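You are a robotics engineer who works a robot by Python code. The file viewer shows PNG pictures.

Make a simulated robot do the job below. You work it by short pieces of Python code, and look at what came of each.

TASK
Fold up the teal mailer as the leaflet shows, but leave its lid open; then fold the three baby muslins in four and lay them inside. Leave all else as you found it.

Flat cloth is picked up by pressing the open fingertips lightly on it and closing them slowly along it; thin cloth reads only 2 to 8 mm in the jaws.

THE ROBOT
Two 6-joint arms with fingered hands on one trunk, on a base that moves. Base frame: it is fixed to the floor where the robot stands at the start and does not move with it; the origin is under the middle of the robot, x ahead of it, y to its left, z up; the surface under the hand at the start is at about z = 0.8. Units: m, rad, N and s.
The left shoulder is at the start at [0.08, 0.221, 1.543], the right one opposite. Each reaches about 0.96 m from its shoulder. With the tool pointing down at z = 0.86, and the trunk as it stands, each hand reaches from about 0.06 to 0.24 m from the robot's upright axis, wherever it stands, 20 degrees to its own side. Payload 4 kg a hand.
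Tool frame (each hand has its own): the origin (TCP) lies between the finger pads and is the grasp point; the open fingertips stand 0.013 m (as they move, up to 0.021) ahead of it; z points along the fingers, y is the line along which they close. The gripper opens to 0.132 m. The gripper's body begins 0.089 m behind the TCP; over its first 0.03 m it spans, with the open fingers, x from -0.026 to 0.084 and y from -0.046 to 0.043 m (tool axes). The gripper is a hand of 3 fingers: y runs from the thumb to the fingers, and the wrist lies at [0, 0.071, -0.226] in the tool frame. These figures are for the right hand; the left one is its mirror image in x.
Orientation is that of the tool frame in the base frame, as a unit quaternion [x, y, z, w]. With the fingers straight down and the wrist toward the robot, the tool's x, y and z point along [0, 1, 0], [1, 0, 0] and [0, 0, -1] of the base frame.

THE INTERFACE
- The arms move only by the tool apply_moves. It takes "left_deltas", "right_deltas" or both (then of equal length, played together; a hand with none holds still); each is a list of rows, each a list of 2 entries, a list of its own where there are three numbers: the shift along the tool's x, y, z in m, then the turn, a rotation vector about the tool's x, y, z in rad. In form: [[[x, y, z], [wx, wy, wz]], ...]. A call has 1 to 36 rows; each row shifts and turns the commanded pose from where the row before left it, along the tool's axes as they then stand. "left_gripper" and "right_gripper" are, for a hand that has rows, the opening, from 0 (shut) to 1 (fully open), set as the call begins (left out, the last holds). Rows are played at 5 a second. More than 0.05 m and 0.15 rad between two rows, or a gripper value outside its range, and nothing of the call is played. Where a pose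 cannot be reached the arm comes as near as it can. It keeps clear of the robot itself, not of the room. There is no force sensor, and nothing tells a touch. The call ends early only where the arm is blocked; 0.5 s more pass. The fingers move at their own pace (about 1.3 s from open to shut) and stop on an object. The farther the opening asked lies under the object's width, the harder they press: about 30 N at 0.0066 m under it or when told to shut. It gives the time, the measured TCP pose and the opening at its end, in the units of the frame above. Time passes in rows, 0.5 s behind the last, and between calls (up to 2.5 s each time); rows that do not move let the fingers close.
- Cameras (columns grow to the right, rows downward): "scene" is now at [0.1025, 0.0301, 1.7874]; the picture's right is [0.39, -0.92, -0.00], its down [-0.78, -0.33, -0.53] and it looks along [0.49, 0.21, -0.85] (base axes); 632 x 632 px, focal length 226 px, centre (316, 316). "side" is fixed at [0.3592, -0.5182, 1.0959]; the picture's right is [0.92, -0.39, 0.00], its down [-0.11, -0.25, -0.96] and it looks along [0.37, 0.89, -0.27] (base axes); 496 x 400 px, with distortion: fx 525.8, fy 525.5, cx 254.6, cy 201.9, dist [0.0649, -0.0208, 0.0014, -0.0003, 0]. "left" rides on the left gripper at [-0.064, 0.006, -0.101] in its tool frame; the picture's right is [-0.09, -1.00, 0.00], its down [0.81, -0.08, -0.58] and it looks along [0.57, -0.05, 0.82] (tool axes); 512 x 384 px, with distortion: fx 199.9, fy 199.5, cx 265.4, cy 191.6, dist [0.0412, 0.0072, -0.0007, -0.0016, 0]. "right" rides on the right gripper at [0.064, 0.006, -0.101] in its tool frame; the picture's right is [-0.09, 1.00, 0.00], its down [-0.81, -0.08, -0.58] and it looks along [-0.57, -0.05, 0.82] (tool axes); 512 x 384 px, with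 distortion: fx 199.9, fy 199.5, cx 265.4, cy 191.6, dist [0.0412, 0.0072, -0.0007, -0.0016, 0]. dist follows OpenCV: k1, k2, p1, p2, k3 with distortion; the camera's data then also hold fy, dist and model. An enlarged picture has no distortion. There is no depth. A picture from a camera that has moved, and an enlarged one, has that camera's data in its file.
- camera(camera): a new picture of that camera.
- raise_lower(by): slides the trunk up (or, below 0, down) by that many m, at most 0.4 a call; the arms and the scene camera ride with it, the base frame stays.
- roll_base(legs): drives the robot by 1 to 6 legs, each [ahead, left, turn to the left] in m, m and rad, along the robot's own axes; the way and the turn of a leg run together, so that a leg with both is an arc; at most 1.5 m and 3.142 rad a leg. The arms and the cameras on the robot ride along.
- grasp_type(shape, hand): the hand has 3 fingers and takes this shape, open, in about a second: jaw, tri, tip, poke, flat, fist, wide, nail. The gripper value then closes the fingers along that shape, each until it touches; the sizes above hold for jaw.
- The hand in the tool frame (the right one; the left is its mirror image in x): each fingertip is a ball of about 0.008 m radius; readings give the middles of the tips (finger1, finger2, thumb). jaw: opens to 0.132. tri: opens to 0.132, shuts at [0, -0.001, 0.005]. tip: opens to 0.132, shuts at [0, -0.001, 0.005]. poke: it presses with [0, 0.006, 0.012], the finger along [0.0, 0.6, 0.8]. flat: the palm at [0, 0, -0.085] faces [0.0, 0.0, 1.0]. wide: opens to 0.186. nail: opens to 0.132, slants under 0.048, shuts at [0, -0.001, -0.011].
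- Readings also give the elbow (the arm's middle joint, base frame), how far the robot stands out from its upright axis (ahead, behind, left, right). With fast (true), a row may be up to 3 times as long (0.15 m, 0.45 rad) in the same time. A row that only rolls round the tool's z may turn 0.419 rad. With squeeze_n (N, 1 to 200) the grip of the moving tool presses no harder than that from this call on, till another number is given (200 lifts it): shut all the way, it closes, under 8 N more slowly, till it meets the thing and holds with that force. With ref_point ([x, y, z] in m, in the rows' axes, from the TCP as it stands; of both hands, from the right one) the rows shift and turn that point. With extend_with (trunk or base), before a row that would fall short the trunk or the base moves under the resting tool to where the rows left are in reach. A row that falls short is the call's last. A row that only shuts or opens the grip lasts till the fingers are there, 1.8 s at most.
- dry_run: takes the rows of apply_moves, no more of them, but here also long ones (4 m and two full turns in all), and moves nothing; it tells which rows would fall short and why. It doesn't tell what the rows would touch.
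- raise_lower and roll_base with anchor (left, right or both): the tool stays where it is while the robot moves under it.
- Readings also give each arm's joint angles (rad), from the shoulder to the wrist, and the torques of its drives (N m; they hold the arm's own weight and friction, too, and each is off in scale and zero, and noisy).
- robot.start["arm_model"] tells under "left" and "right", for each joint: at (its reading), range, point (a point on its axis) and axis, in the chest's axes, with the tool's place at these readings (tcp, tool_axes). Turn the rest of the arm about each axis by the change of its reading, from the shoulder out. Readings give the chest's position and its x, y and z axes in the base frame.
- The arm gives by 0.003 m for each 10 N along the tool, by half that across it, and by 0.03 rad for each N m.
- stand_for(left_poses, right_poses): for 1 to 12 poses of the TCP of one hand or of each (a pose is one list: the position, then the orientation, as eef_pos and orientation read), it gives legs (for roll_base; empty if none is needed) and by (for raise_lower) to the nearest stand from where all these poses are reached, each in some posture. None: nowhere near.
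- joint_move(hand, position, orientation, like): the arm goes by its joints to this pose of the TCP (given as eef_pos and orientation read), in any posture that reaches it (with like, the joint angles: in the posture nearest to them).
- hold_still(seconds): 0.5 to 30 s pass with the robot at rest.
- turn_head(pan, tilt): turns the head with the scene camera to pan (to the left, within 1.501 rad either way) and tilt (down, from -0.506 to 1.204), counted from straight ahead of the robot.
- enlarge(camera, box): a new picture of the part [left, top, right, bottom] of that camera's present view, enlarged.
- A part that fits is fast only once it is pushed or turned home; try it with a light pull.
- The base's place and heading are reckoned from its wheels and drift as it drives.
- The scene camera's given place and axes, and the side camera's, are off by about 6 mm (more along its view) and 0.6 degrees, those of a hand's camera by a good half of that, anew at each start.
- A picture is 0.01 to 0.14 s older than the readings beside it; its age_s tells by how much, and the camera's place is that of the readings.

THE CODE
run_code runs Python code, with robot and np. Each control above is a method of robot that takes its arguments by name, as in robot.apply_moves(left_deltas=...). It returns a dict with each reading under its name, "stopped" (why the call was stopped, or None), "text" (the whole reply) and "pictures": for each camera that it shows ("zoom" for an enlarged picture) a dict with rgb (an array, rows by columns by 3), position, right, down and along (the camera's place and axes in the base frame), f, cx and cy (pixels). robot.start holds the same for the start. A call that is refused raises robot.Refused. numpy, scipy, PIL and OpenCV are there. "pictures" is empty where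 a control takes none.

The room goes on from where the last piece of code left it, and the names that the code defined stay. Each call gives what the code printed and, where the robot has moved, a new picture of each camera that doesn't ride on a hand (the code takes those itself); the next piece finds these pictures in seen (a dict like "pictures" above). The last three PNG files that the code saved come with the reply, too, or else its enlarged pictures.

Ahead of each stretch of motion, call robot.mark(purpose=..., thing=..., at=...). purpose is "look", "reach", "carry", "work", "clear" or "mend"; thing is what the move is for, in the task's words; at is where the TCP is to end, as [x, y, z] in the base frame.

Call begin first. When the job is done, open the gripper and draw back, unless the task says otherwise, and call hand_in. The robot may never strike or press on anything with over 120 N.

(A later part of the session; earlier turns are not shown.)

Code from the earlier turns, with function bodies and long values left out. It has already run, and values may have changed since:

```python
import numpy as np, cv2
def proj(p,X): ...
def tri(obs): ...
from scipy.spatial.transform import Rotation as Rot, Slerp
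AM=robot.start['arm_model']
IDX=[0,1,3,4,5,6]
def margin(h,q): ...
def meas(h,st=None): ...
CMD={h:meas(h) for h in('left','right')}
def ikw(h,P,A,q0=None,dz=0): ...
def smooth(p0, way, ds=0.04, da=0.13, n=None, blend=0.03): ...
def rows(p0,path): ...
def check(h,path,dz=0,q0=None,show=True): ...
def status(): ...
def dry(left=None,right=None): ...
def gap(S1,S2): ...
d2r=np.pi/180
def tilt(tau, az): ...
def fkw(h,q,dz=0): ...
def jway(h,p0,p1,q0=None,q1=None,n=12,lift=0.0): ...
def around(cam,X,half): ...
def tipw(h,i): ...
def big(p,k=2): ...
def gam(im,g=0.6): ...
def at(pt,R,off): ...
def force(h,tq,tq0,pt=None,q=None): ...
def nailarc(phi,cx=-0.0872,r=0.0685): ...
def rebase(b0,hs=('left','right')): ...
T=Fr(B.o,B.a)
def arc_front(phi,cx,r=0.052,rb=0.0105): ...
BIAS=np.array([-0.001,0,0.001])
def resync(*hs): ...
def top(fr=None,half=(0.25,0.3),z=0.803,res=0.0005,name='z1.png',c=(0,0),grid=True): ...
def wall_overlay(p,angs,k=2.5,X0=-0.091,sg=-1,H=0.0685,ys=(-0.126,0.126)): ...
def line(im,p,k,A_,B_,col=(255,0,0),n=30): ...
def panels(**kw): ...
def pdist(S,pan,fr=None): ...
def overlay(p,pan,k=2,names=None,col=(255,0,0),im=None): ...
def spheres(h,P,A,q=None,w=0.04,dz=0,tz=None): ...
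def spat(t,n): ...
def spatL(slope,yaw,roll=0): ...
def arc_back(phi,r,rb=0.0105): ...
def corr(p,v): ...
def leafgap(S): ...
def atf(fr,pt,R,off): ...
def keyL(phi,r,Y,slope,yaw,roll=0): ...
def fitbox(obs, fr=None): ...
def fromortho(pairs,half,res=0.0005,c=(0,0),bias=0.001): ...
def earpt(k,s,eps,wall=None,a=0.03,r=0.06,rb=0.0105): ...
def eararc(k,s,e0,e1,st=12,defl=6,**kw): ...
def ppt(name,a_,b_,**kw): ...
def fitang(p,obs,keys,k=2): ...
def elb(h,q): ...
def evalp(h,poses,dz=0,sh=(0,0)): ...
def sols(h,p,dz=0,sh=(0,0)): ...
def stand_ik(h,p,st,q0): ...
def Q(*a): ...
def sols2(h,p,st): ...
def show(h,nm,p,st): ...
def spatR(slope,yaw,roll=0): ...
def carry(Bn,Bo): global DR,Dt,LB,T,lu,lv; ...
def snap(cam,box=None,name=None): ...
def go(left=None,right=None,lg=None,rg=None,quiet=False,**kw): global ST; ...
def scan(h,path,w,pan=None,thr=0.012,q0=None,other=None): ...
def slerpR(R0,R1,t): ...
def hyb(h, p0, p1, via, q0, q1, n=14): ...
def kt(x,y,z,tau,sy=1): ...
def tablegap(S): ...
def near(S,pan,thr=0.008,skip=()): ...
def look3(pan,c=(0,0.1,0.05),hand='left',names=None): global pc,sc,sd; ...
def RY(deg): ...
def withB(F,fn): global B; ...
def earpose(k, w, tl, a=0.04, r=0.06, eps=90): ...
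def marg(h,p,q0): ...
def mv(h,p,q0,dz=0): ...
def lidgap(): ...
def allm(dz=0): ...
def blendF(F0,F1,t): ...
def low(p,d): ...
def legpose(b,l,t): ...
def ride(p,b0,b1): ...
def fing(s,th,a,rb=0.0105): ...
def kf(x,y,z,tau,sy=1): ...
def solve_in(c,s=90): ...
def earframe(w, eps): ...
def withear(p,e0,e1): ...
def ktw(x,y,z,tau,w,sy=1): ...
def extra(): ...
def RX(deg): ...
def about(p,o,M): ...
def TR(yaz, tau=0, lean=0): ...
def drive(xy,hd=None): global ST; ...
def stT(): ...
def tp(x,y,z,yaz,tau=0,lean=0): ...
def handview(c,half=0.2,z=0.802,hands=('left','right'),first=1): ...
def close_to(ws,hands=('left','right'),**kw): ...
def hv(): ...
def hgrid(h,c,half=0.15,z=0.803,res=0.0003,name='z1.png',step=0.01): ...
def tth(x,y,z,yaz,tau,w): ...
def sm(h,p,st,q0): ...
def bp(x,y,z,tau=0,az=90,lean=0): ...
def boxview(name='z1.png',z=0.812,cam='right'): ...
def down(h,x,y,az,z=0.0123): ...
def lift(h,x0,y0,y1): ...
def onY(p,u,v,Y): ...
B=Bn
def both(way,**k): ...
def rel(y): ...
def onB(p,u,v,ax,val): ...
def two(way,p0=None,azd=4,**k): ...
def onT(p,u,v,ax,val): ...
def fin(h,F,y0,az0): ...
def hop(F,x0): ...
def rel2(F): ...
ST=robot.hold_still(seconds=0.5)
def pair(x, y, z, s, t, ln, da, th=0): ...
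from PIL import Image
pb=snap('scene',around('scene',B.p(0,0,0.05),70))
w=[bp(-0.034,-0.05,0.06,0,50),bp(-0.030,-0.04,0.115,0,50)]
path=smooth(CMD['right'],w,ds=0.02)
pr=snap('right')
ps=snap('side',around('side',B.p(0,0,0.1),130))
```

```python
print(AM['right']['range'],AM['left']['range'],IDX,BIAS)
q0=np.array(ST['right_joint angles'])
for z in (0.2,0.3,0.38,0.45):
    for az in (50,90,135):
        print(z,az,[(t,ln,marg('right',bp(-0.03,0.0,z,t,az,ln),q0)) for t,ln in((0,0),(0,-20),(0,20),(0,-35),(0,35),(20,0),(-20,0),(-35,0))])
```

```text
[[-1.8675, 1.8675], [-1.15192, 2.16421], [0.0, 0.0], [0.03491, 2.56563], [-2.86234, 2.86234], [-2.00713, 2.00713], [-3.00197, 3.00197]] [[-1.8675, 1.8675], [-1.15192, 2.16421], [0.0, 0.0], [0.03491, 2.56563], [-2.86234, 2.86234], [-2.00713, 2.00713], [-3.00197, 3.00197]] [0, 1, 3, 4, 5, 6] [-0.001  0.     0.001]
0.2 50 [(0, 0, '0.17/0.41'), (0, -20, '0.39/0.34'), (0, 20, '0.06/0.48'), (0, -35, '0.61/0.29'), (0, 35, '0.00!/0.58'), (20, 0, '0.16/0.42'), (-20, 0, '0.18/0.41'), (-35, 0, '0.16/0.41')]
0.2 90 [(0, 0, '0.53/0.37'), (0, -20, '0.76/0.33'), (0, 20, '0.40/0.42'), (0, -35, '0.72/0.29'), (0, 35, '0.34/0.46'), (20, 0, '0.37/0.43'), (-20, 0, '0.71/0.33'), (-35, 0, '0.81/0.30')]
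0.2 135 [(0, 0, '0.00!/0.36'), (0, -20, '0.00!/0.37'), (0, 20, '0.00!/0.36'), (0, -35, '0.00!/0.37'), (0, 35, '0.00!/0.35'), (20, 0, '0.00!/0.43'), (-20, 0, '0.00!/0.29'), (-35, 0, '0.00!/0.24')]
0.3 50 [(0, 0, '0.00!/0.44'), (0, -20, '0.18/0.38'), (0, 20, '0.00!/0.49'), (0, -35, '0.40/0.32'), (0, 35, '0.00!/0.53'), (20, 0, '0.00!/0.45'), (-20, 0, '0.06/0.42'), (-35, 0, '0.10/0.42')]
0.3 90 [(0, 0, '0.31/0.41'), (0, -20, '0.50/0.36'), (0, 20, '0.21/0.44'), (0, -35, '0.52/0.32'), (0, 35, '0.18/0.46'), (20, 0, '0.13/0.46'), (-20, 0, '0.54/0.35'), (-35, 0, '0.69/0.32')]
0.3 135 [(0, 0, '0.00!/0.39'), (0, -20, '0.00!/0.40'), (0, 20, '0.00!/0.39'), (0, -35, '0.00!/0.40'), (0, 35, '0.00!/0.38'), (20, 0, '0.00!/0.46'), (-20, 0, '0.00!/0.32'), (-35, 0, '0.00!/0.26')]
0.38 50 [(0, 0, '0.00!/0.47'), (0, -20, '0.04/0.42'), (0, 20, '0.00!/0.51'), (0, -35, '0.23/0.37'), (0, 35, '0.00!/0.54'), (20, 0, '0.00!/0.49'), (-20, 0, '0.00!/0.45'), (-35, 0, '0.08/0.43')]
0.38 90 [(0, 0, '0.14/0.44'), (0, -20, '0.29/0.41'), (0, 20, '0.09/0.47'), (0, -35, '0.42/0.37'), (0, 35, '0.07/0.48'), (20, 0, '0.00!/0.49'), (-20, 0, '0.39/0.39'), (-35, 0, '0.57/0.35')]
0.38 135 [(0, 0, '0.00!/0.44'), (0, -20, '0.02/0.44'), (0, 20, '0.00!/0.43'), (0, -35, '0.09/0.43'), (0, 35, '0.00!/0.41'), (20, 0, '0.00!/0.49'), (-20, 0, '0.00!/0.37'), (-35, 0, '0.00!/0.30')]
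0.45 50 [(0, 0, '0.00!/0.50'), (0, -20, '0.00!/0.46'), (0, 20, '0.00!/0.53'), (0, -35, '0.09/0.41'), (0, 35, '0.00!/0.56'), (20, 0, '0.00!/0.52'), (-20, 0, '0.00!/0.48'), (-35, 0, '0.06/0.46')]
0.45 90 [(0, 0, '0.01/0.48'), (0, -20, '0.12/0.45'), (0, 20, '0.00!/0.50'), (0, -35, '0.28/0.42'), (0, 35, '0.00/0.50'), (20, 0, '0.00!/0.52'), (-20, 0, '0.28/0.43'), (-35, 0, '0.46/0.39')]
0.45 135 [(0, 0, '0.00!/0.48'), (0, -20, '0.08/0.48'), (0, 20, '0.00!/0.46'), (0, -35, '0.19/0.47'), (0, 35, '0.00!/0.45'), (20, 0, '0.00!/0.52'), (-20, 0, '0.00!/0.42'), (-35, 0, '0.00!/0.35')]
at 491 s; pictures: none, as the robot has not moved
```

```python
w=[bp(-0.028,-0.015,0.20,-8,60,-8),bp(-0.022,0.005,0.31,-18,78,-15),bp(-0.022,0.015,0.43,-28,90,-22)]
path=smooth(CMD['right'],w,ds=0.03)
scan('right',path,0.0)
dry(right=path)
robot.mark(purpose='mend',thing='blue muslin',at=w[-1][0].tolist())
go(right=path,quiet=True); stT()
pr=snap('right'); Image.fromarray(big(pr,2)).save('z1.png')
ps=snap('side'); Image.fromarray(big(ps,2)).save('z2.png')
pb=snap('scene',around('scene',B.p(0,0,0.15),90)); Image.fromarray(pb['rgb']).save('z3.png')
```

```text
right rows 12 err 0.0000 margin 0.31 jump 0.16 q end [ 0.6   0.25  2.25 -0.66 -1.4  -2.39]
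every row is in reach
right fingertips at the last pose, as now bent (base frame): [[0.472, 0.087, 1.219], [0.491, 0.099, 1.227], [0.484, 0.086, 1.229]]
l tcp [-0.1233  0.8484  0.1203] off mm [ 0.7 -1.6  1.3] rot [ 0.    -0.003 -0.001] w 0.0353 tips [[-0.1522, 0.8493, 0.1157], [-0.1425, 0.8275, 0.1148], [-0.0985, 0.8588, 0.1166]]
   q [-0.005, -0.105, 0.0, 1.906, -0.281, -1.155, -2.704] tq [-0.56, 8.4, -0.23, 7.71, -0.22, 0.48, -0.17]
r tcp [-0.1528  0.0116  0.4306] off mm [ 0.5 -0.8  1.6] rot [ 0.     0.001 -0.002] w 0.0 tips [[-0.1627, 0.0109, 0.4199], [-0.1395, 0.015, 0.4278], [-0.1522, 0.007, 0.43]]
   q [0.606, 0.253, 0.0, 2.262, -0.653, -1.401, -2.396] tq [-1.08, 12.68, -1.41, 5.69, -0.49, 1.06, -0.16]
t 493.5 stopped None
at 494 s; pictures: scene, side, z1.png, z2.png, z3.png
```

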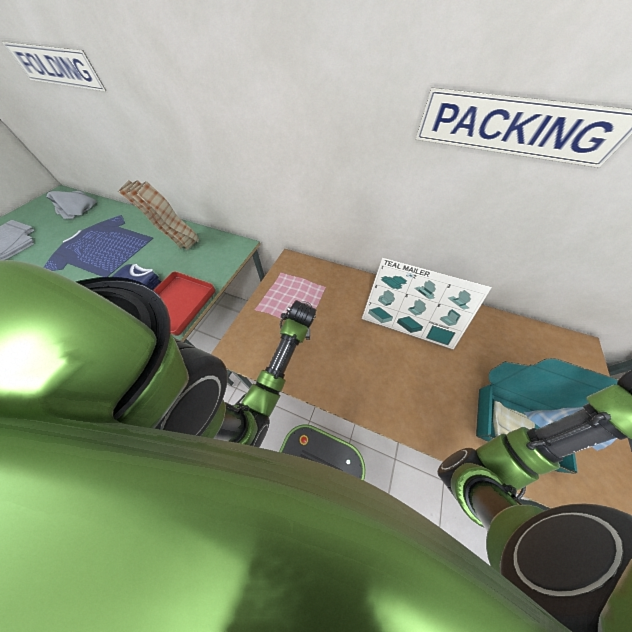

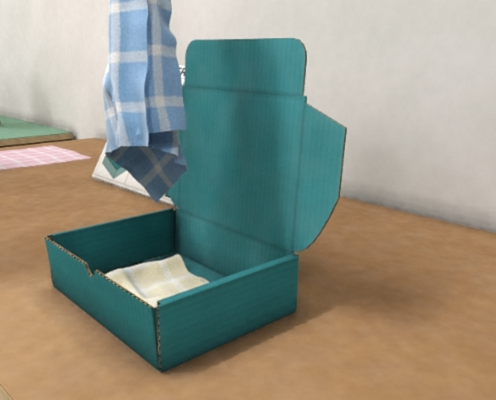

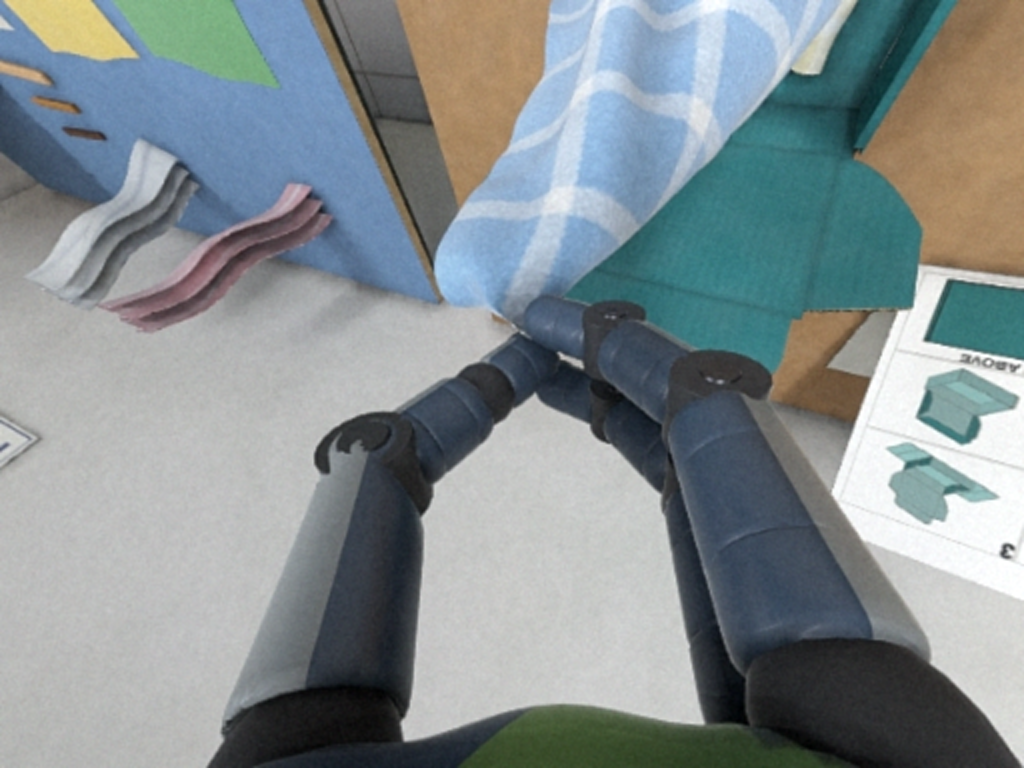

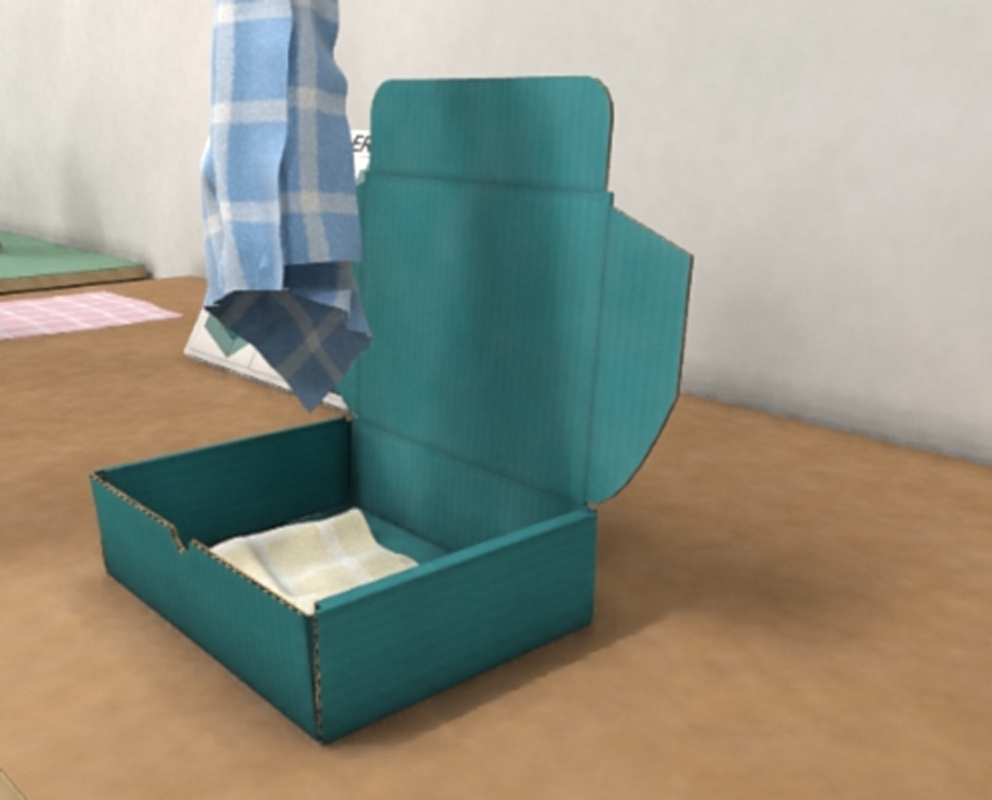

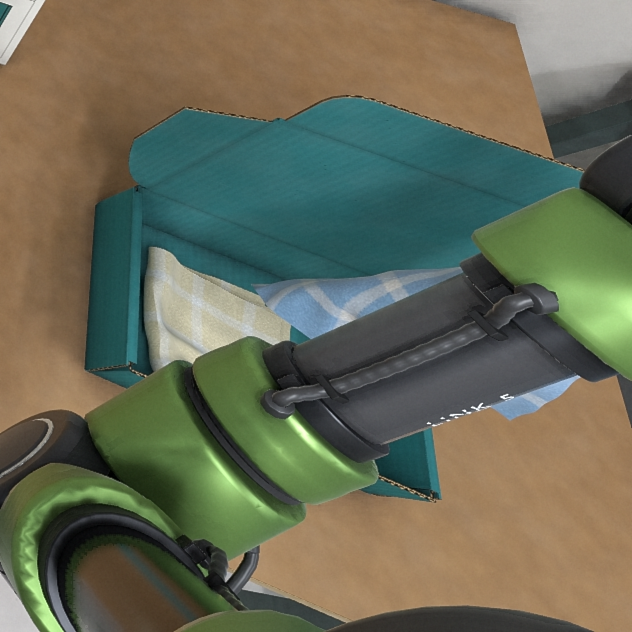

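```python
def rp(x,y,z,az,tilt,d):
    # hand with y toward az, fingers tipped by tilt toward azimuth d
    ax=T.R@np.array([np.sin(d*d2r),-np.cos(d*d2r),0])
    return (T.p(x,y,z)-T.R@BIAS,Rot.from_rotvec(ax*tilt*d2r).as_matrix()@TR(az))
print((rp(0,0,0,0,30,0)[1][:,2]@T.R).round(2),(CMD['right'][1][:,2]@T.R).round(2))
SL=spheres('left',*CMD['left'],np.array(ST['left_joint angles']),0.035)
for tl in (20,28,35):
    w=[rp(-0.16,0.2,0.43,55,tl+8,-30),rp(-0.17,0.42,0.39,0,tl,5),rp(-0.18,0.63,0.35,-55,tl-4,35)]
    path=smooth(CMD['right'],w,ds=0.04,da=0.14,blend=0.06)
    qs=scan('right',path,0.0,other=SL)
    print([round(margin('right',q),2) for q in qs])
```

```text
[ 0.5  -0.   -0.87] [ 0.36 -0.45 -0.82]
right rows 21 err 0.8040 margin 0.00 jump 0.83 q end [ 0.01  1.38  0.28 -2.86 -2.01 -3.  ]
[np.float64(0.29), np.float64(0.26), np.float64(0.23), np.float64(0.08), np.float64(0.0), np.float64(0.0), np.float64(0.0), np.float64(0.0), np.float64(0.0), np.float64(0.0), np.float64(0.0), np.float64(0.0), np.float64(0.0), np.float64(0.0), np.float64(0.0), np.float64(0.0), np.float64(0.0), np.float64(0.0), np.float64(0.0), np.float64(0.0), np.float64(0.0)]
right rows 22 err 0.5025 margin 0.00 jump 2.90 q end [-0.41  0.17  2.27  0.87 -2.    1.77]
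[np.float64(0.29), np.float64(0.24), np.float64(0.2), np.float64(0.16), np.float64(0.03), np.float64(0.0), np.float64(0.0), np.float64(0.0), np.float64(0.0), np.float64(0.0), np.float64(0.0), np.float64(0.0), np.float64(0.0), np.float64(0.0), np.float64(0.0), np.float64(0.0), np.float64(0.0), np.float64(0.0), np.float64(0.0), np.float64(0.0), np.float64(0.0), np.float64(0.0)]
right rows 23 err 0.4248 margin 0.00 jump 2.38 q end [-0.4   0.09  2.33  0.85 -1.9   1.66]
[np.float64(0.29), np.float64(0.23), np.float64(0.18), np.float64(0.14), np.float64(0.1), np.float64(0.01), np.float64(0.0), np.float64(0.0), np.float64(0.0), np.float64(0.0), np.float64(0.0), np.float64(0.0), np.float64(0.0), np.float64(0.0), np.float64(0.0), np.float64(0.0), np.float64(0.0), np.float64(0.0), np.float64(0.0), np.float64(0.0), np.float64(0.0), np.float64(0.03), np.float64(0.1)]
at 494 s; pictures: none, as the robot has not moved
```

```python
def ikbest(h,p,seeds=None):
    best=None
    for q0 in seeds or [[0.3,0.2,0,1.8,0,-1.4,s] for s in(-2.4,-1,0,1,2.4)]:
        q,e=ikw(h,*p,np.array(q0,float)); sc=(e<0.002,margin(h,q))
        if best is None or sc>best[0]: best=(sc,q,e)
    return best[1],best[2]
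for (x,y,z,az,d) in((-0.13,0.2,0.42,60,-25),(-0.1,0.2,0.42,60,-25),(-0.1,0.35,0.38,20,-5),(-0.1,0.35,0.35,20,-5),(-0.1,0.5,0.35,-20,15),(-0.12,0.62,0.34,-55,30),(-0.18,0.62,0.34,-55,35)):
    for tl in(20,30,40,50):
        q,e=ikbest('right',rp(x,y,z,az,tl,d)); print((x,y,z,az),tl,'e %.3f m %.2f'%(e,margin('right',q)),q[IDX].round(2))
print(ST['trunk travel left (down, up)'],ST['stands out'])
```

```text
(-0.13, 0.2, 0.42, 60) 20 e 0.077 m 0.00 [ 0.22  0.41  2.24 -1.03 -2.01 -1.97]
(-0.13, 0.2, 0.42, 60) 30 e 0.038 m 0.00 [ 0.2   0.3   2.34 -0.97 -2.01 -1.81]
(-0.13, 0.2, 0.42, 60) 40 e 0.000 m 0.03 [ 0.18  0.19  2.42 -0.93 -1.98 -1.64]
(-0.13, 0.2, 0.42, 60) 50 e 0.000 m 0.09 [ 0.16  0.06  2.48 -0.91 -1.81 -1.45]
(-0.1, 0.2, 0.42, 60) 20 e 0.071 m 0.00 [ 0.2   0.46  2.14 -1.   -2.01 -1.91]
(-0.1, 0.2, 0.42, 60) 30 e 0.032 m 0.00 [ 0.19  0.36  2.25 -0.96 -2.01 -1.76]
(-0.1, 0.2, 0.42, 60) 40 e 0.000 m 0.04 [ 0.17  0.24  2.33 -0.93 -1.96 -1.61]
(-0.1, 0.2, 0.42, 60) 50 e 0.000 m 0.18 [ 0.14  0.12  2.39 -0.92 -1.8  -1.43]
(-0.1, 0.35, 0.38, 20) 20 e 0.307 m 0.00 [-0.17  0.55  2.15 -1.14 -2.01 -1.23]
(-0.1, 0.35, 0.38, 20) 30 e 0.274 m 0.00 [-0.14  0.41  2.33 -0.86 -2.01 -0.94]
(-0.1, 0.35, 0.38, 20) 40 e 0.205 m 0.00 [-0.09  0.26  2.42 -0.58 -2.01 -0.68]
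(-0.1, 0.35, 0.38, 20) 50 e 0.114 m 0.00 [-0.05  0.12  2.45 -0.43 -2.01 -0.51]
(-0.1, 0.35, 0.35, 20) 20 e 0.294 m 0.00 [-0.14  0.45  2.18 -0.92 -2.01 -1.02]
(-0.1, 0.35, 0.35, 20) 30 e 0.242 m 0.00 [-0.1   0.31  2.31 -0.65 -2.01 -0.76]
(-0.1, 0.35, 0.35, 20) 40 e 0.162 m 0.00 [-0.06  0.18  2.37 -0.47 -2.01 -0.58]
(-0.1, 0.35, 0.35, 20) 50 e 0.073 m 0.00 [-0.04  0.04  2.4  -0.38 -2.01 -0.45]
(-0.1, 0.5, 0.35, -20) 20 e 0.234 m 0.00 [-0.09  0.44  2.1   0.87 -2.01  1.14]
(-0.1, 0.5, 0.35, -20) 30 e 0.186 m 0.00 [-0.12  0.31  2.22  0.7  -2.01  0.94]
(-0.1, 0.5, 0.35, -20) 40 e 0.119 m 0.00 [-0.14  0.19  2.3   0.56 -2.01  0.78]
(-0.1, 0.5, 0.35, -20) 50 e 0.043 m 0.00 [-0.14  0.06  2.35  0.49 -2.01  0.64]
(-0.12, 0.62, 0.34, -55) 20 e 0.385 m 0.00 [-0.46  0.51  1.92  0.85 -2.01 -3.  ]
(-0.12, 0.62, 0.34, -55) 30 e 0.000 m 0.09 [-0.34  0.2   2.16  0.83 -1.92  1.58]
(-0.12, 0.62, 0.34, -55) 40 e 0.000 m 0.24 [-0.32  0.08  2.23  0.82 -1.77  1.42]
(-0.12, 0.62, 0.34, -55) 50 e 0.000 m 0.30 [-0.3  -0.03  2.27  0.84 -1.59  1.25]
(-0.18, 0.62, 0.34, -55) 20 e 0.357 m 0.00 [-0.49  0.38  2.12  0.91 -2.01 -3.  ]
(-0.18, 0.62, 0.34, -55) 30 e 0.000 m 0.09 [-0.37  0.07  2.32  0.86 -1.91  1.64]
(-0.18, 0.62, 0.34, -55) 40 e 0.000 m 0.19 [-0.34 -0.05  2.37  0.87 -1.75  1.47]
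(-0.18, 0.62, 0.34, -55) 50 e 0.000 m 0.17 [-0.32 -0.17  2.4   0.9  -1.57  1.27]
[-0.735, 0.105] [0.55, 0.29, 0.33, 0.62]
at 494 s; pictures: none, as the robot has not moved
```

```python
for tl in (10,18,25):
    w=[rp(-0.15,0.2,0.43,122,tl+10,-40),rp(-0.13,0.42,0.395,158,tl+2,-15),rp(-0.09,0.65,0.355,192,tl-4,15)]
    path=smooth(CMD['right'],w,ds=0.04,da=0.14,blend=0.06)
    qs=scan('right',path,0.0,other=SL)
    print([float(round(margin('right',q),2)) for q in qs]); print(np.array(qs)[::4][:,IDX].round(2))
```

```text
right rows 18 err 0.0000 margin 0.06 jump 0.09 q end [-0.62  0.37  2.02 -0.28 -1.63 -2.87]
[0.28, 0.22, 0.17, 0.13, 0.1, 0.08, 0.06, 0.06, 0.06, 0.08, 0.11, 0.15, 0.19, 0.18, 0.17, 0.16, 0.15, 0.14]
[[ 0.57  0.24  2.29 -0.64 -1.43 -2.43]
 [ 0.28  0.21  2.47 -0.58 -1.7  -2.71]
 [-0.07  0.17  2.5  -0.54 -1.79 -2.8 ]
 [-0.39  0.21  2.36 -0.45 -1.77 -2.82]
 [-0.6   0.35  2.06 -0.31 -1.65 -2.86]]
right rows 18 err 0.0000 margin 0.01 jump 0.09 q end [-0.64  0.29  2.1  -0.34 -1.49 -2.84]
[0.28, 0.21, 0.15, 0.1, 0.06, 0.03, 0.01, 0.01, 0.01, 0.03, 0.06, 0.1, 0.15, 0.21, 0.21, 0.19, 0.17, 0.16]
[[ 0.56  0.23  2.29 -0.65 -1.41 -2.42]
 [ 0.25  0.12  2.51 -0.63 -1.55 -2.65]
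 [-0.12  0.06  2.55 -0.61 -1.62 -2.73]
 [-0.43  0.12  2.42 -0.52 -1.61 -2.77]
 [-0.62  0.26  2.14 -0.36 -1.51 -2.83]]
right rows 18 err 0.0081 margin 0.00 jump 0.10 q end [-0.66  0.21  2.15 -0.39 -1.36 -2.81]
[0.27, 0.2, 0.13, 0.08, 0.03, 0.0, 0.0, 0.0, 0.0, 0.0, 0.03, 0.07, 0.11, 0.17, 0.23, 0.23, 0.21, 0.19]
[[ 0.56  0.22  2.29 -0.66 -1.4  -2.42]
 [ 0.22  0.03  2.53 -0.69 -1.41 -2.57]
 [-0.16 -0.04  2.57 -0.68 -1.46 -2.65]
 [-0.47  0.03  2.45 -0.59 -1.46 -2.71]
 [-0.65  0.19  2.19 -0.42 -1.37 -2.79]]
at 494 s; pictures: none, as the robot has not moved
```

```python
w=[rp(-0.145,0.19,0.42,120,19,-45),rp(-0.10,0.38,0.365,152,13,-20),rp(-0.085,0.65,0.352,190,9,15)]
path=smooth(CMD['right'],w,ds=0.04,da=0.14,blend=0.06)
qs=scan('right',path,0.0,other=SL)
m=[float(round(margin('right',q),2)) for q in qs]; print(m)
print([T.inv(p[0]).round(3).tolist() for p in path[:9]])
dry(right=path)
if min(m)>0.08:
    robot.mark(purpose='mend',thing='blue muslin',at=w[-1][0].tolist())
    go(right=path,quiet=True); stT()
    c=T.p(-0.085,0.65,0.15)
    pl=snap('left'); Image.fromarray(big(pl,2)).save('z1.png')
    ps=snap('side',around('side',c,90)); Image.fromarray(big(ps,2)).save('z2.png')
    pb=snap('scene',around('scene',c,75)); Image.fromarray(pb['rgb']).save('z3.png')
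```

```text
right rows 18 err 0.0000 margin 0.13 jump 0.08 q end [-0.62  0.35  2.03 -0.32 -1.57 -2.83]
[0.28, 0.23, 0.19, 0.16, 0.14, 0.13, 0.14, 0.15, 0.17, 0.2, 0.23, 0.24, 0.23, 0.23, 0.21, 0.2, 0.18, 0.17]
[[-0.152, 0.031, 0.428], [-0.15, 0.07, 0.426], [-0.148, 0.108, 0.424], [-0.146, 0.146, 0.421], [-0.142, 0.184, 0.417], [-0.136, 0.221, 0.409], [-0.128, 0.257, 0.4], [-0.12, 0.293, 0.389], [-0.111, 0.328, 0.379]]
every row is in reach
right fingertips at the last pose, as now bent (base frame): [[0.324, 0.701, 1.145], [0.311, 0.721, 1.147], [0.324, 0.715, 1.15]]
l tcp [-0.1234  0.8495  0.1201] off mm [ 0.6 -0.5  1.1] rot [-0.003 -0.003 -0.001] w 0.0353 tips [[-0.1523, 0.8504, 0.1155], [-0.1426, 0.8286, 0.1147], [-0.0986, 0.8599, 0.1163]]
   q [-0.005, -0.105, 0.0, 1.908, -0.281, -1.155, -2.705] tq [-1.12, 8.21, 0.14, 7.34, -0.3, 0.42, -0.21]
r tcp [-0.0847  0.6496  0.3519] off mm [-0.7 -0.4  0.9] rot [-0.002  0.002  0.004] w 0.0 tips [[-0.0851, 0.6373, 0.3455], [-0.0906, 0.6608, 0.3458], [-0.0809, 0.6504, 0.3495]]
   q [-0.623, 0.337, 0.0, 2.053, -0.321, -1.583, -2.836] tq [-0.3, 15.05, -1.25, 5.99, -0.16, 0.8, -0.18]
t 501.9 stopped None
at 503 s; pictures: scene, side, z1.png, z2.png, z3.png
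```

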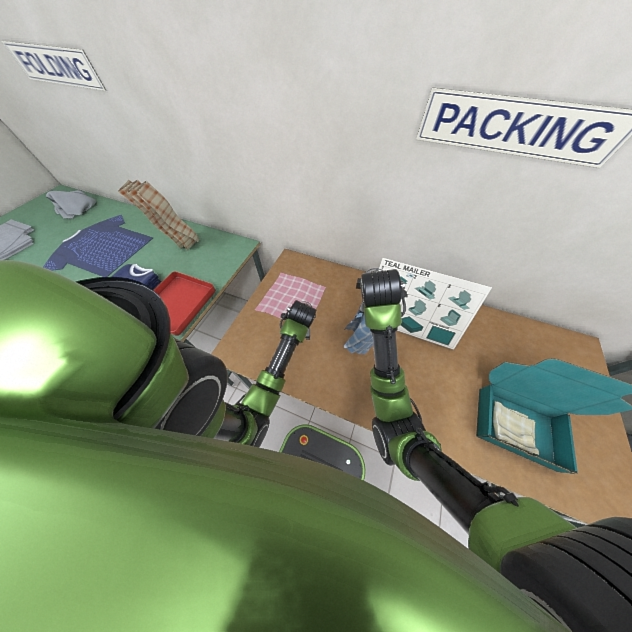

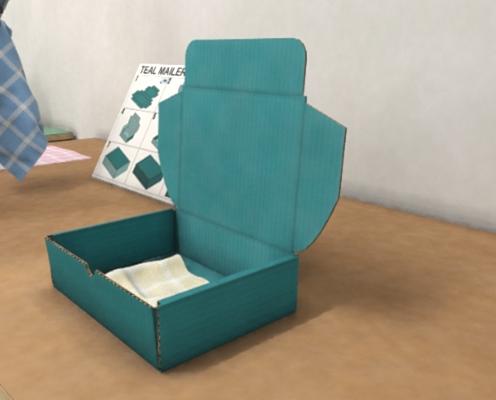

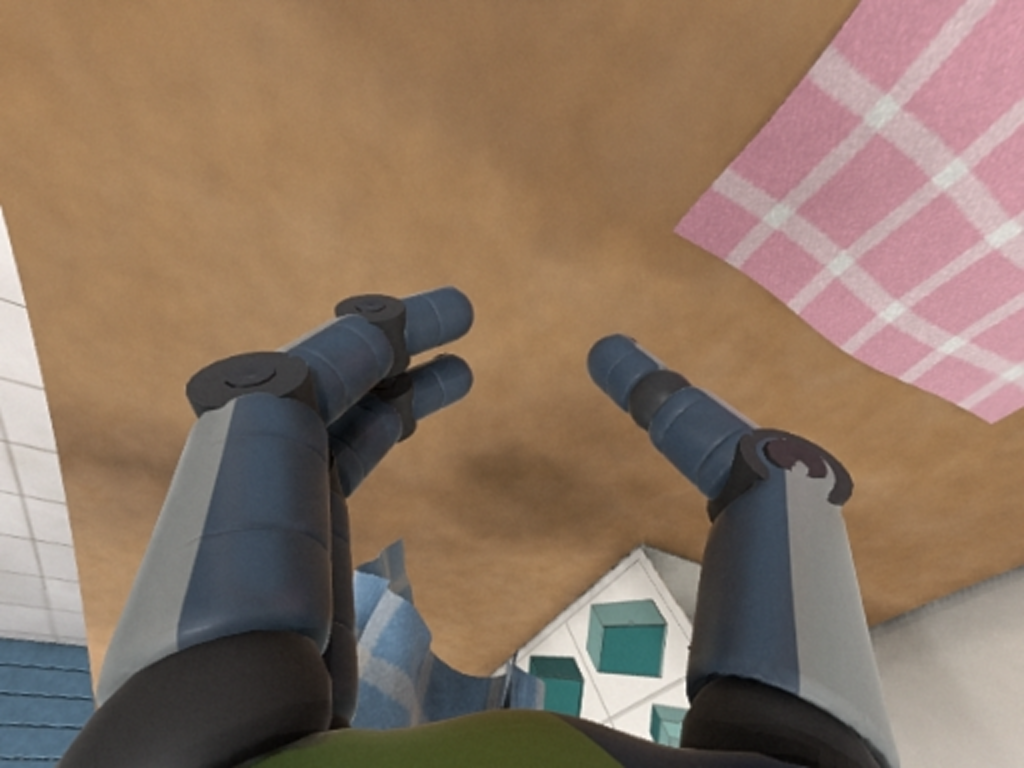

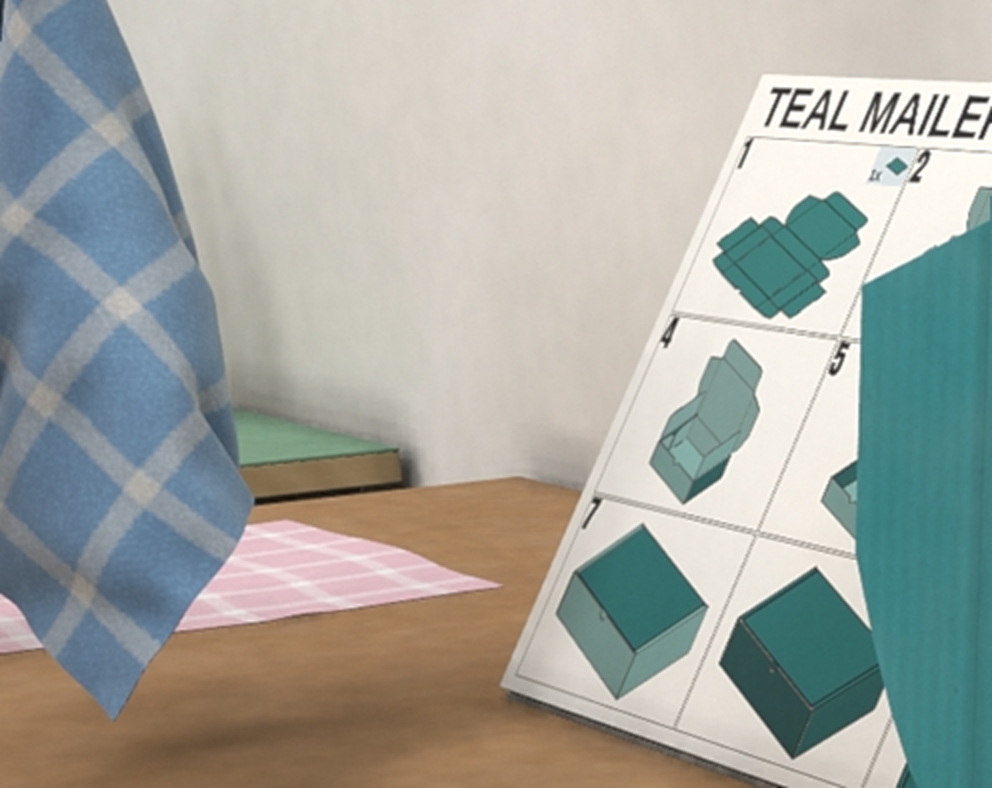

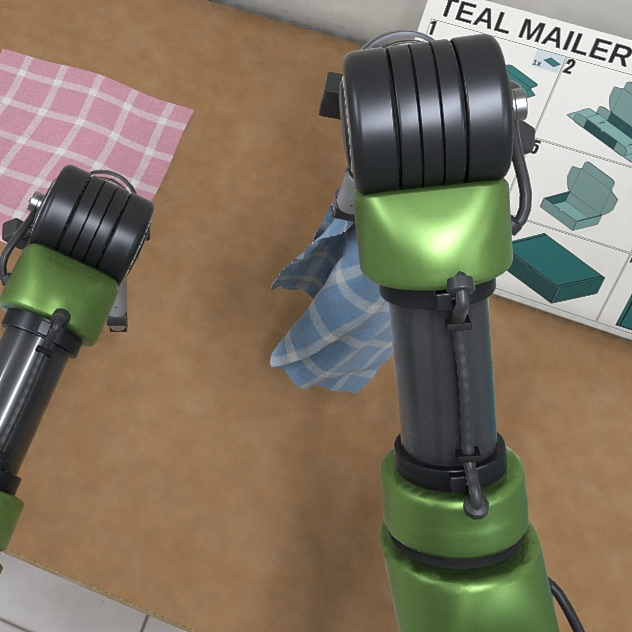

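```python
c=T.p(-0.07,0.68,0.14)
pb=snap('scene',around('scene',c,32)); Image.fromarray(gam(pb['rgb'],0.8)).save('z1.png')
pl=snap('left',[140,240,330,384]); Image.fromarray(big({'rgb':gam(pl['rgb'],0.8)},2)).save('z2.png')
pr=snap('right'); Image.fromarray(big(pr,2)).save('z3.png')
print(pb['rgb'].shape,pl['rgb'].shape,T.inv(pl['position']),T.inv(pr['position']),T.inv(pb['position']))
```

```text
(632, 632, 3) (384, 512, 3) [-0.1541  0.9066  0.221 ] [-0.0937  0.5819  0.45  ] [-0.5115  0.6329  0.9267]
at 506 s; pictures: z1.png, z2.png, z3.png
```

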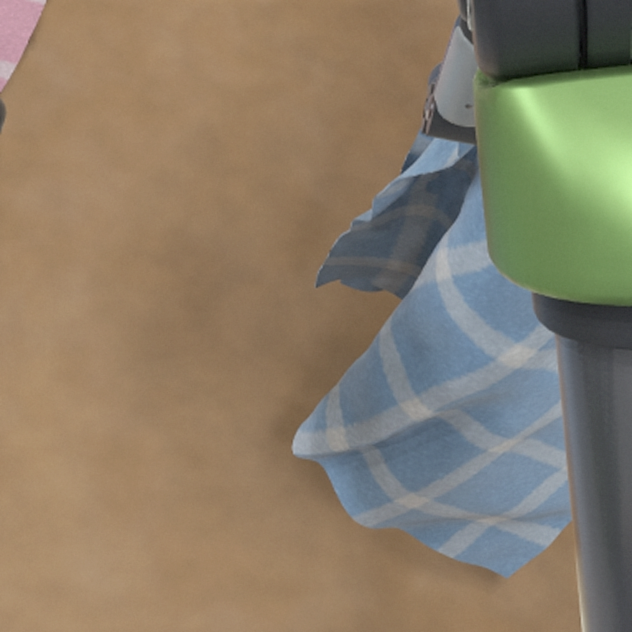

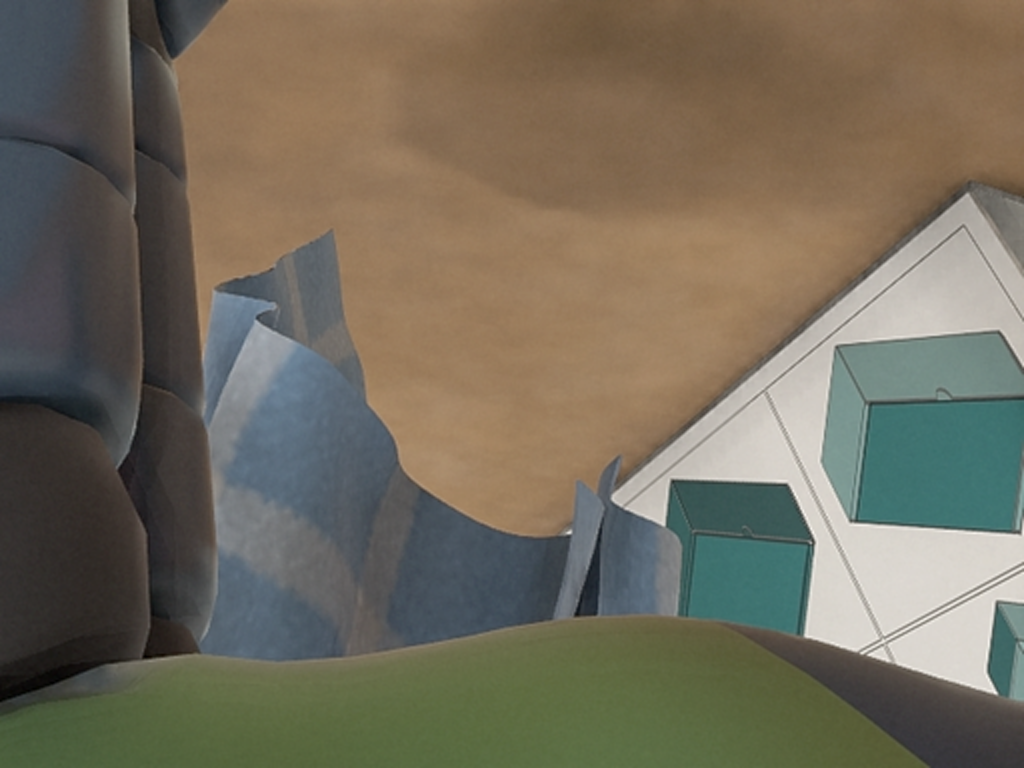

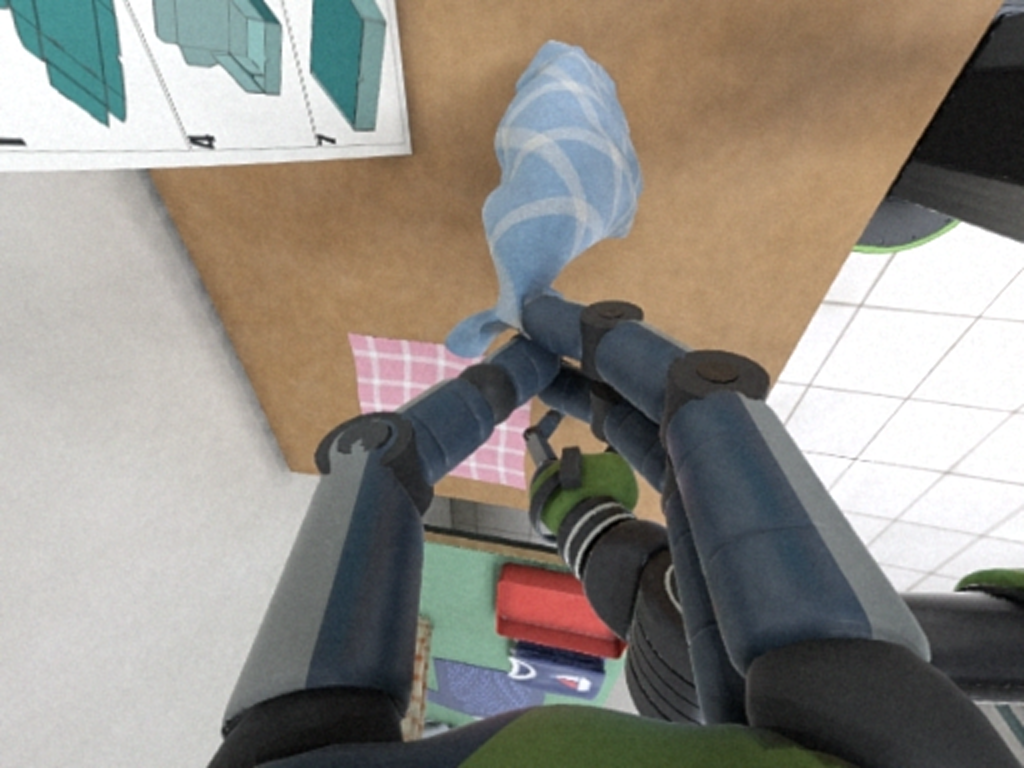

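```python
for u,v in((290,240),(311,228)):
    X,r=tri([(pb,316,288),(pl,u,v)]); print(T.inv(X).round(3),np.round(r,1),'dist from grasp %.3f'%np.linalg.norm(X-meas('right')[0]))
X,r=tri([(pb,510,577),(pl,166,115)]); print('bottom',T.inv(X).round(3),np.round(r,1))
X,r=tri([(pb,365,526),(pl,108,146)]); print('hem',T.inv(X).round(3),np.round(r,1))
X,r=tri([(pb,294,445),(pl,150,172)]); print('flute',T.inv(X).round(3),np.round(r,1))
pl2=snap('left',[228,318,288,363]); Image.fromarray(big({'rgb':gam(pl2['rgb'],0.7)},2)).save('z2.png')
s=snap('scene'); u,v=proj(s,T.p(-0.04,0.69,0.17)); pb2=snap('scene',[u-18,v-18,u+18,v+18]); Image.fromarray(gam(pb2['rgb'],0.7)).save('z1.png')
```

```text
[-0.054  0.688  0.131] [7.2 7.8] dist from grasp 0.226
[-0.047  0.689  0.125] [1.6 1.6] dist from grasp 0.233
bottom [-0.094  0.575  0.03 ] [2.3 1.5]
hem [-0.126  0.639  0.089] [7.6 6.5]
flute [-0.112  0.675  0.112] [2.8 2.7]
at 506 s; pictures: z2.png, z1.png
```

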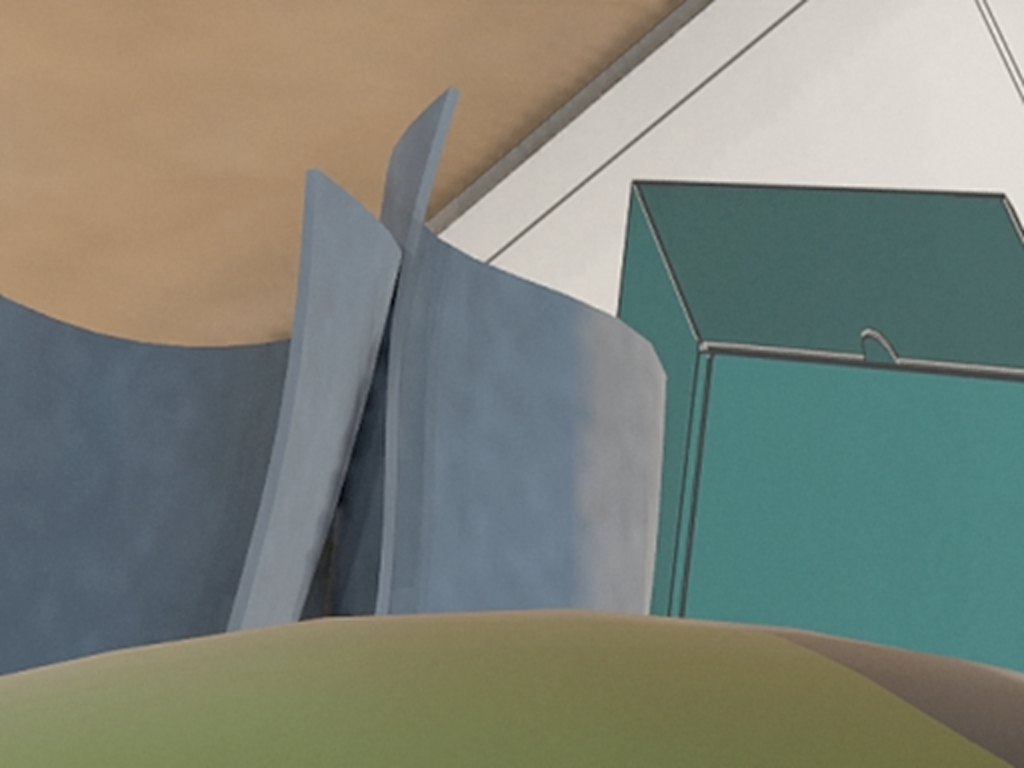

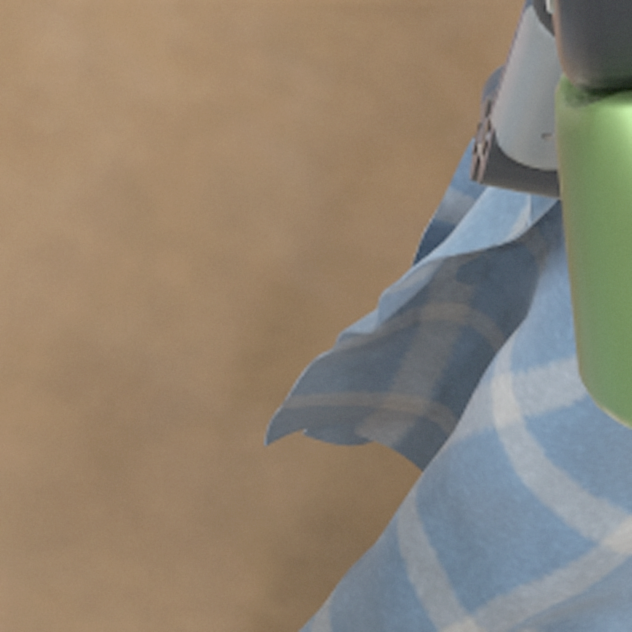

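```python
w=[rp(-0.10,0.615,0.30,176,7,15),rp(-0.125,0.50,0.185,160,4,10),rp(-0.15,0.345,0.06,152,0,0)]
path=smooth(CMD['right'],w,ds=0.032,da=0.12,blend=0.05)
qs=scan('right',path,0.0,other=SL)
dry(right=path)
robot.mark(purpose='mend',thing='blue muslin',at=w[-1][0].tolist())
go(right=path,quiet=True); stT()
p=top(T,half=(0.2,0.22),c=(-0.13,0.5),res=0.0005,name='z1.png')
Image.fromarray(gam(p['rgb'],0.85)).save('z2.png')
pr=snap('right'); Image.fromarray(big(pr,2)).save('z3.png')
```

```text
right rows 15 err 0.0000 margin 0.22 jump 0.09 q end [ 0.01 -0.16  1.77 -0.36 -1.01 -2.57]
every row is in reach
right fingertips at the last pose, as now bent (base frame): [[0.363, 0.393, 0.854], [0.364, 0.417, 0.855], [0.37, 0.404, 0.857]]
l tcp [-0.1233  0.8489  0.1202] off mm [ 0.7 -1.1  1.2] rot [-0.001 -0.004 -0.001] w 0.0353 tips [[-0.1522, 0.8498, 0.1156], [-0.1425, 0.8281, 0.1147], [-0.0985, 0.8593, 0.1165]]
   q [-0.005, -0.105, 0.0, 1.906, -0.281, -1.155, -2.704] tq [-1.18, 8.07, 0.11, 7.54, -0.3, 0.46, -0.26]
r tcp [-0.1493  0.3445  0.06  ] off mm [-0.3 -0.5  1. ] rot [-0.001 -0.003  0.009] w 0.0 tips [[-0.1588, 0.3356, 0.0539], [-0.1472, 0.3572, 0.0547], [-0.1462, 0.3429, 0.057]]
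   q [0.014, -0.169, 0.0, 1.792, -0.349, -1.004, -2.583] tq [-1.18, 6.39, -1.36, 7.26, -0.42, 0.56, -0.03]
t 509.5 stopped None
at 510 s; pictures: scene, side, z1.png, z2.png, z3.png
```

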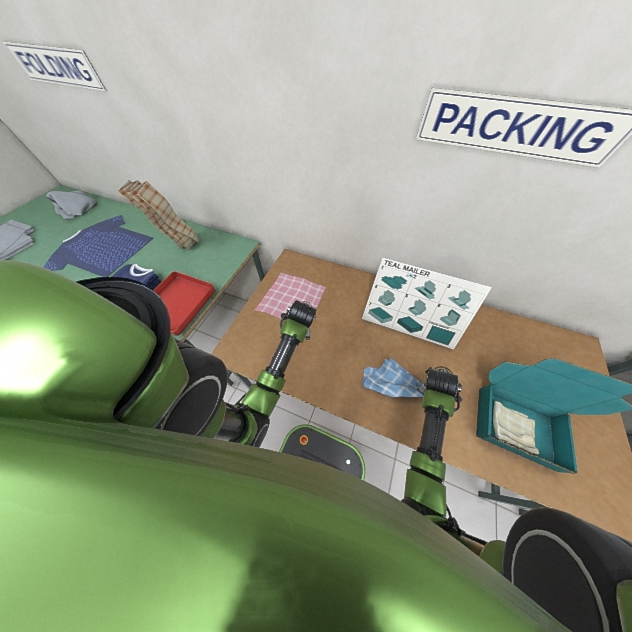

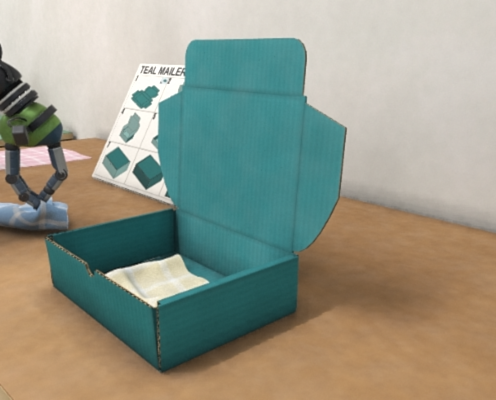

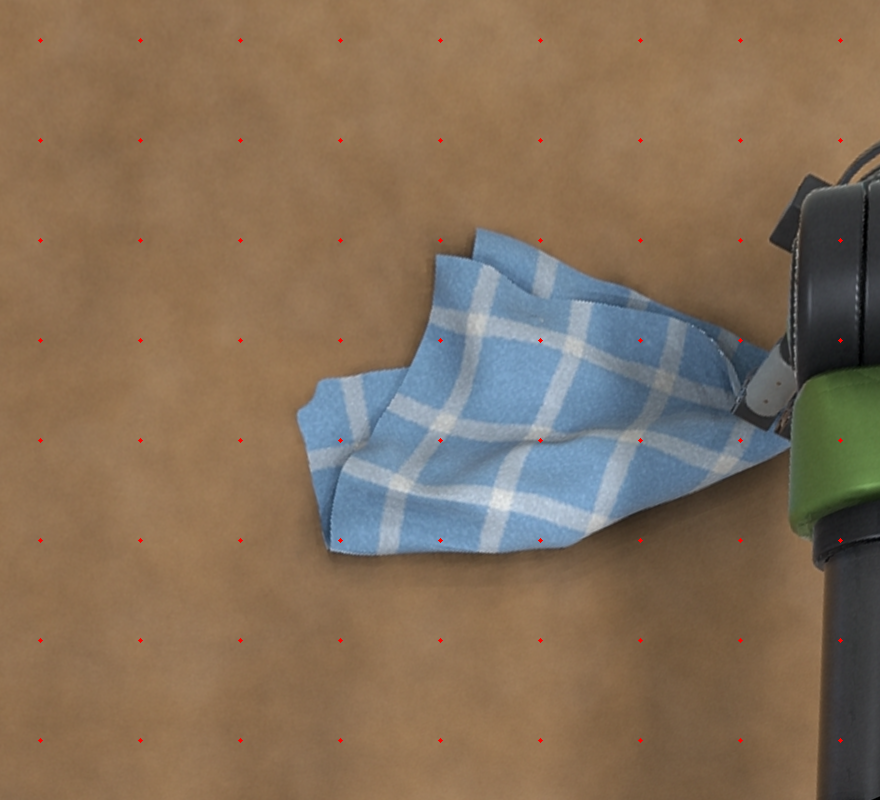

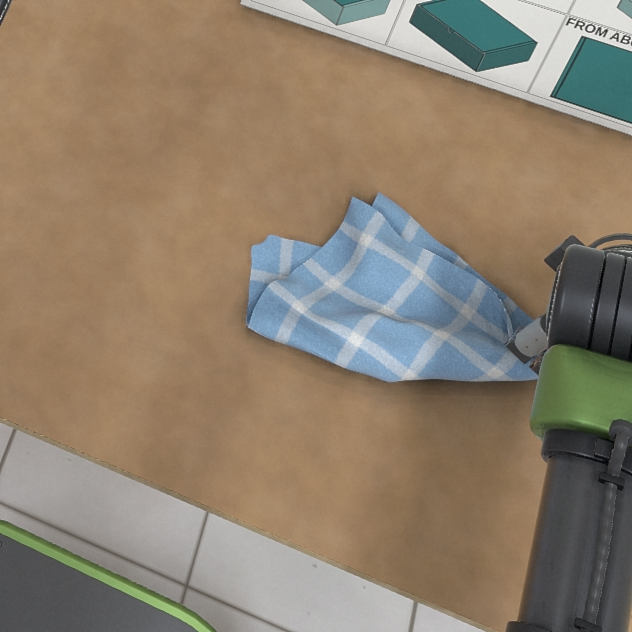

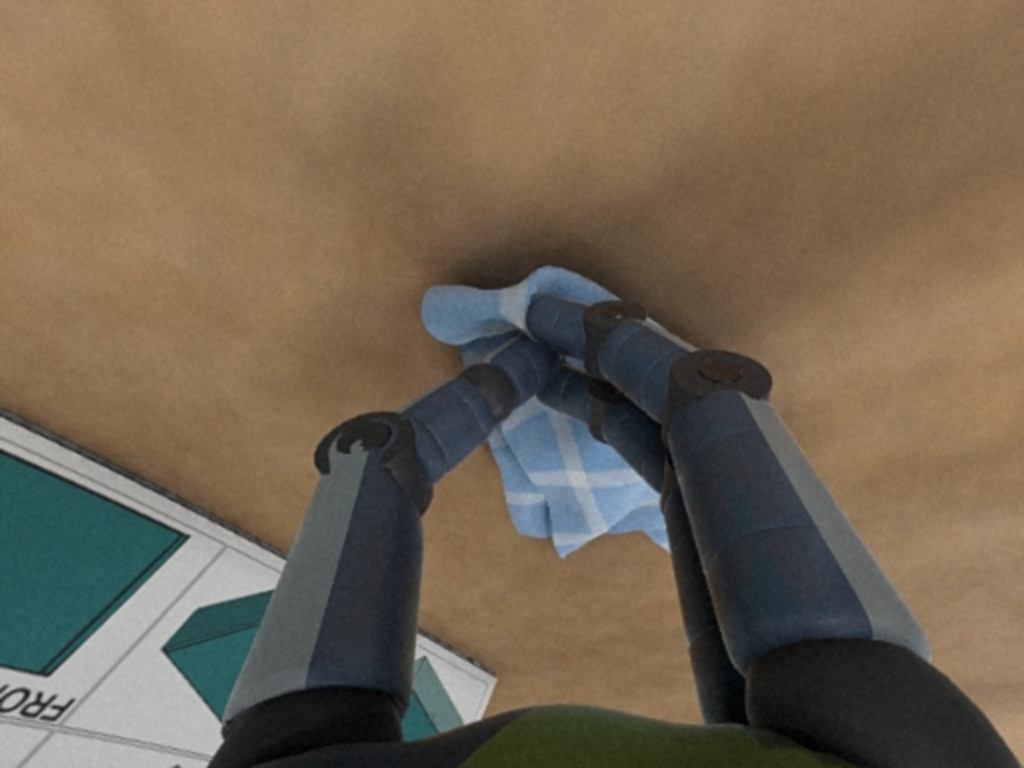

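```python
c=T.p(-0.07,0.54,0.015)
pb=snap('scene',around('scene',c,22)); Image.fromarray(gam(pb['rgb'],0.85)).save('z1.png')
pr=snap('right',around('right',c,50)); Image.fromarray(big(pr,2)).save('z2.png')
pl=snap('left',around('left',c,60)); Image.fromarray(big(pl,2)).save('z3.png')
```

```text
at 510 s; pictures: z1.png, z2.png, z3.png
```

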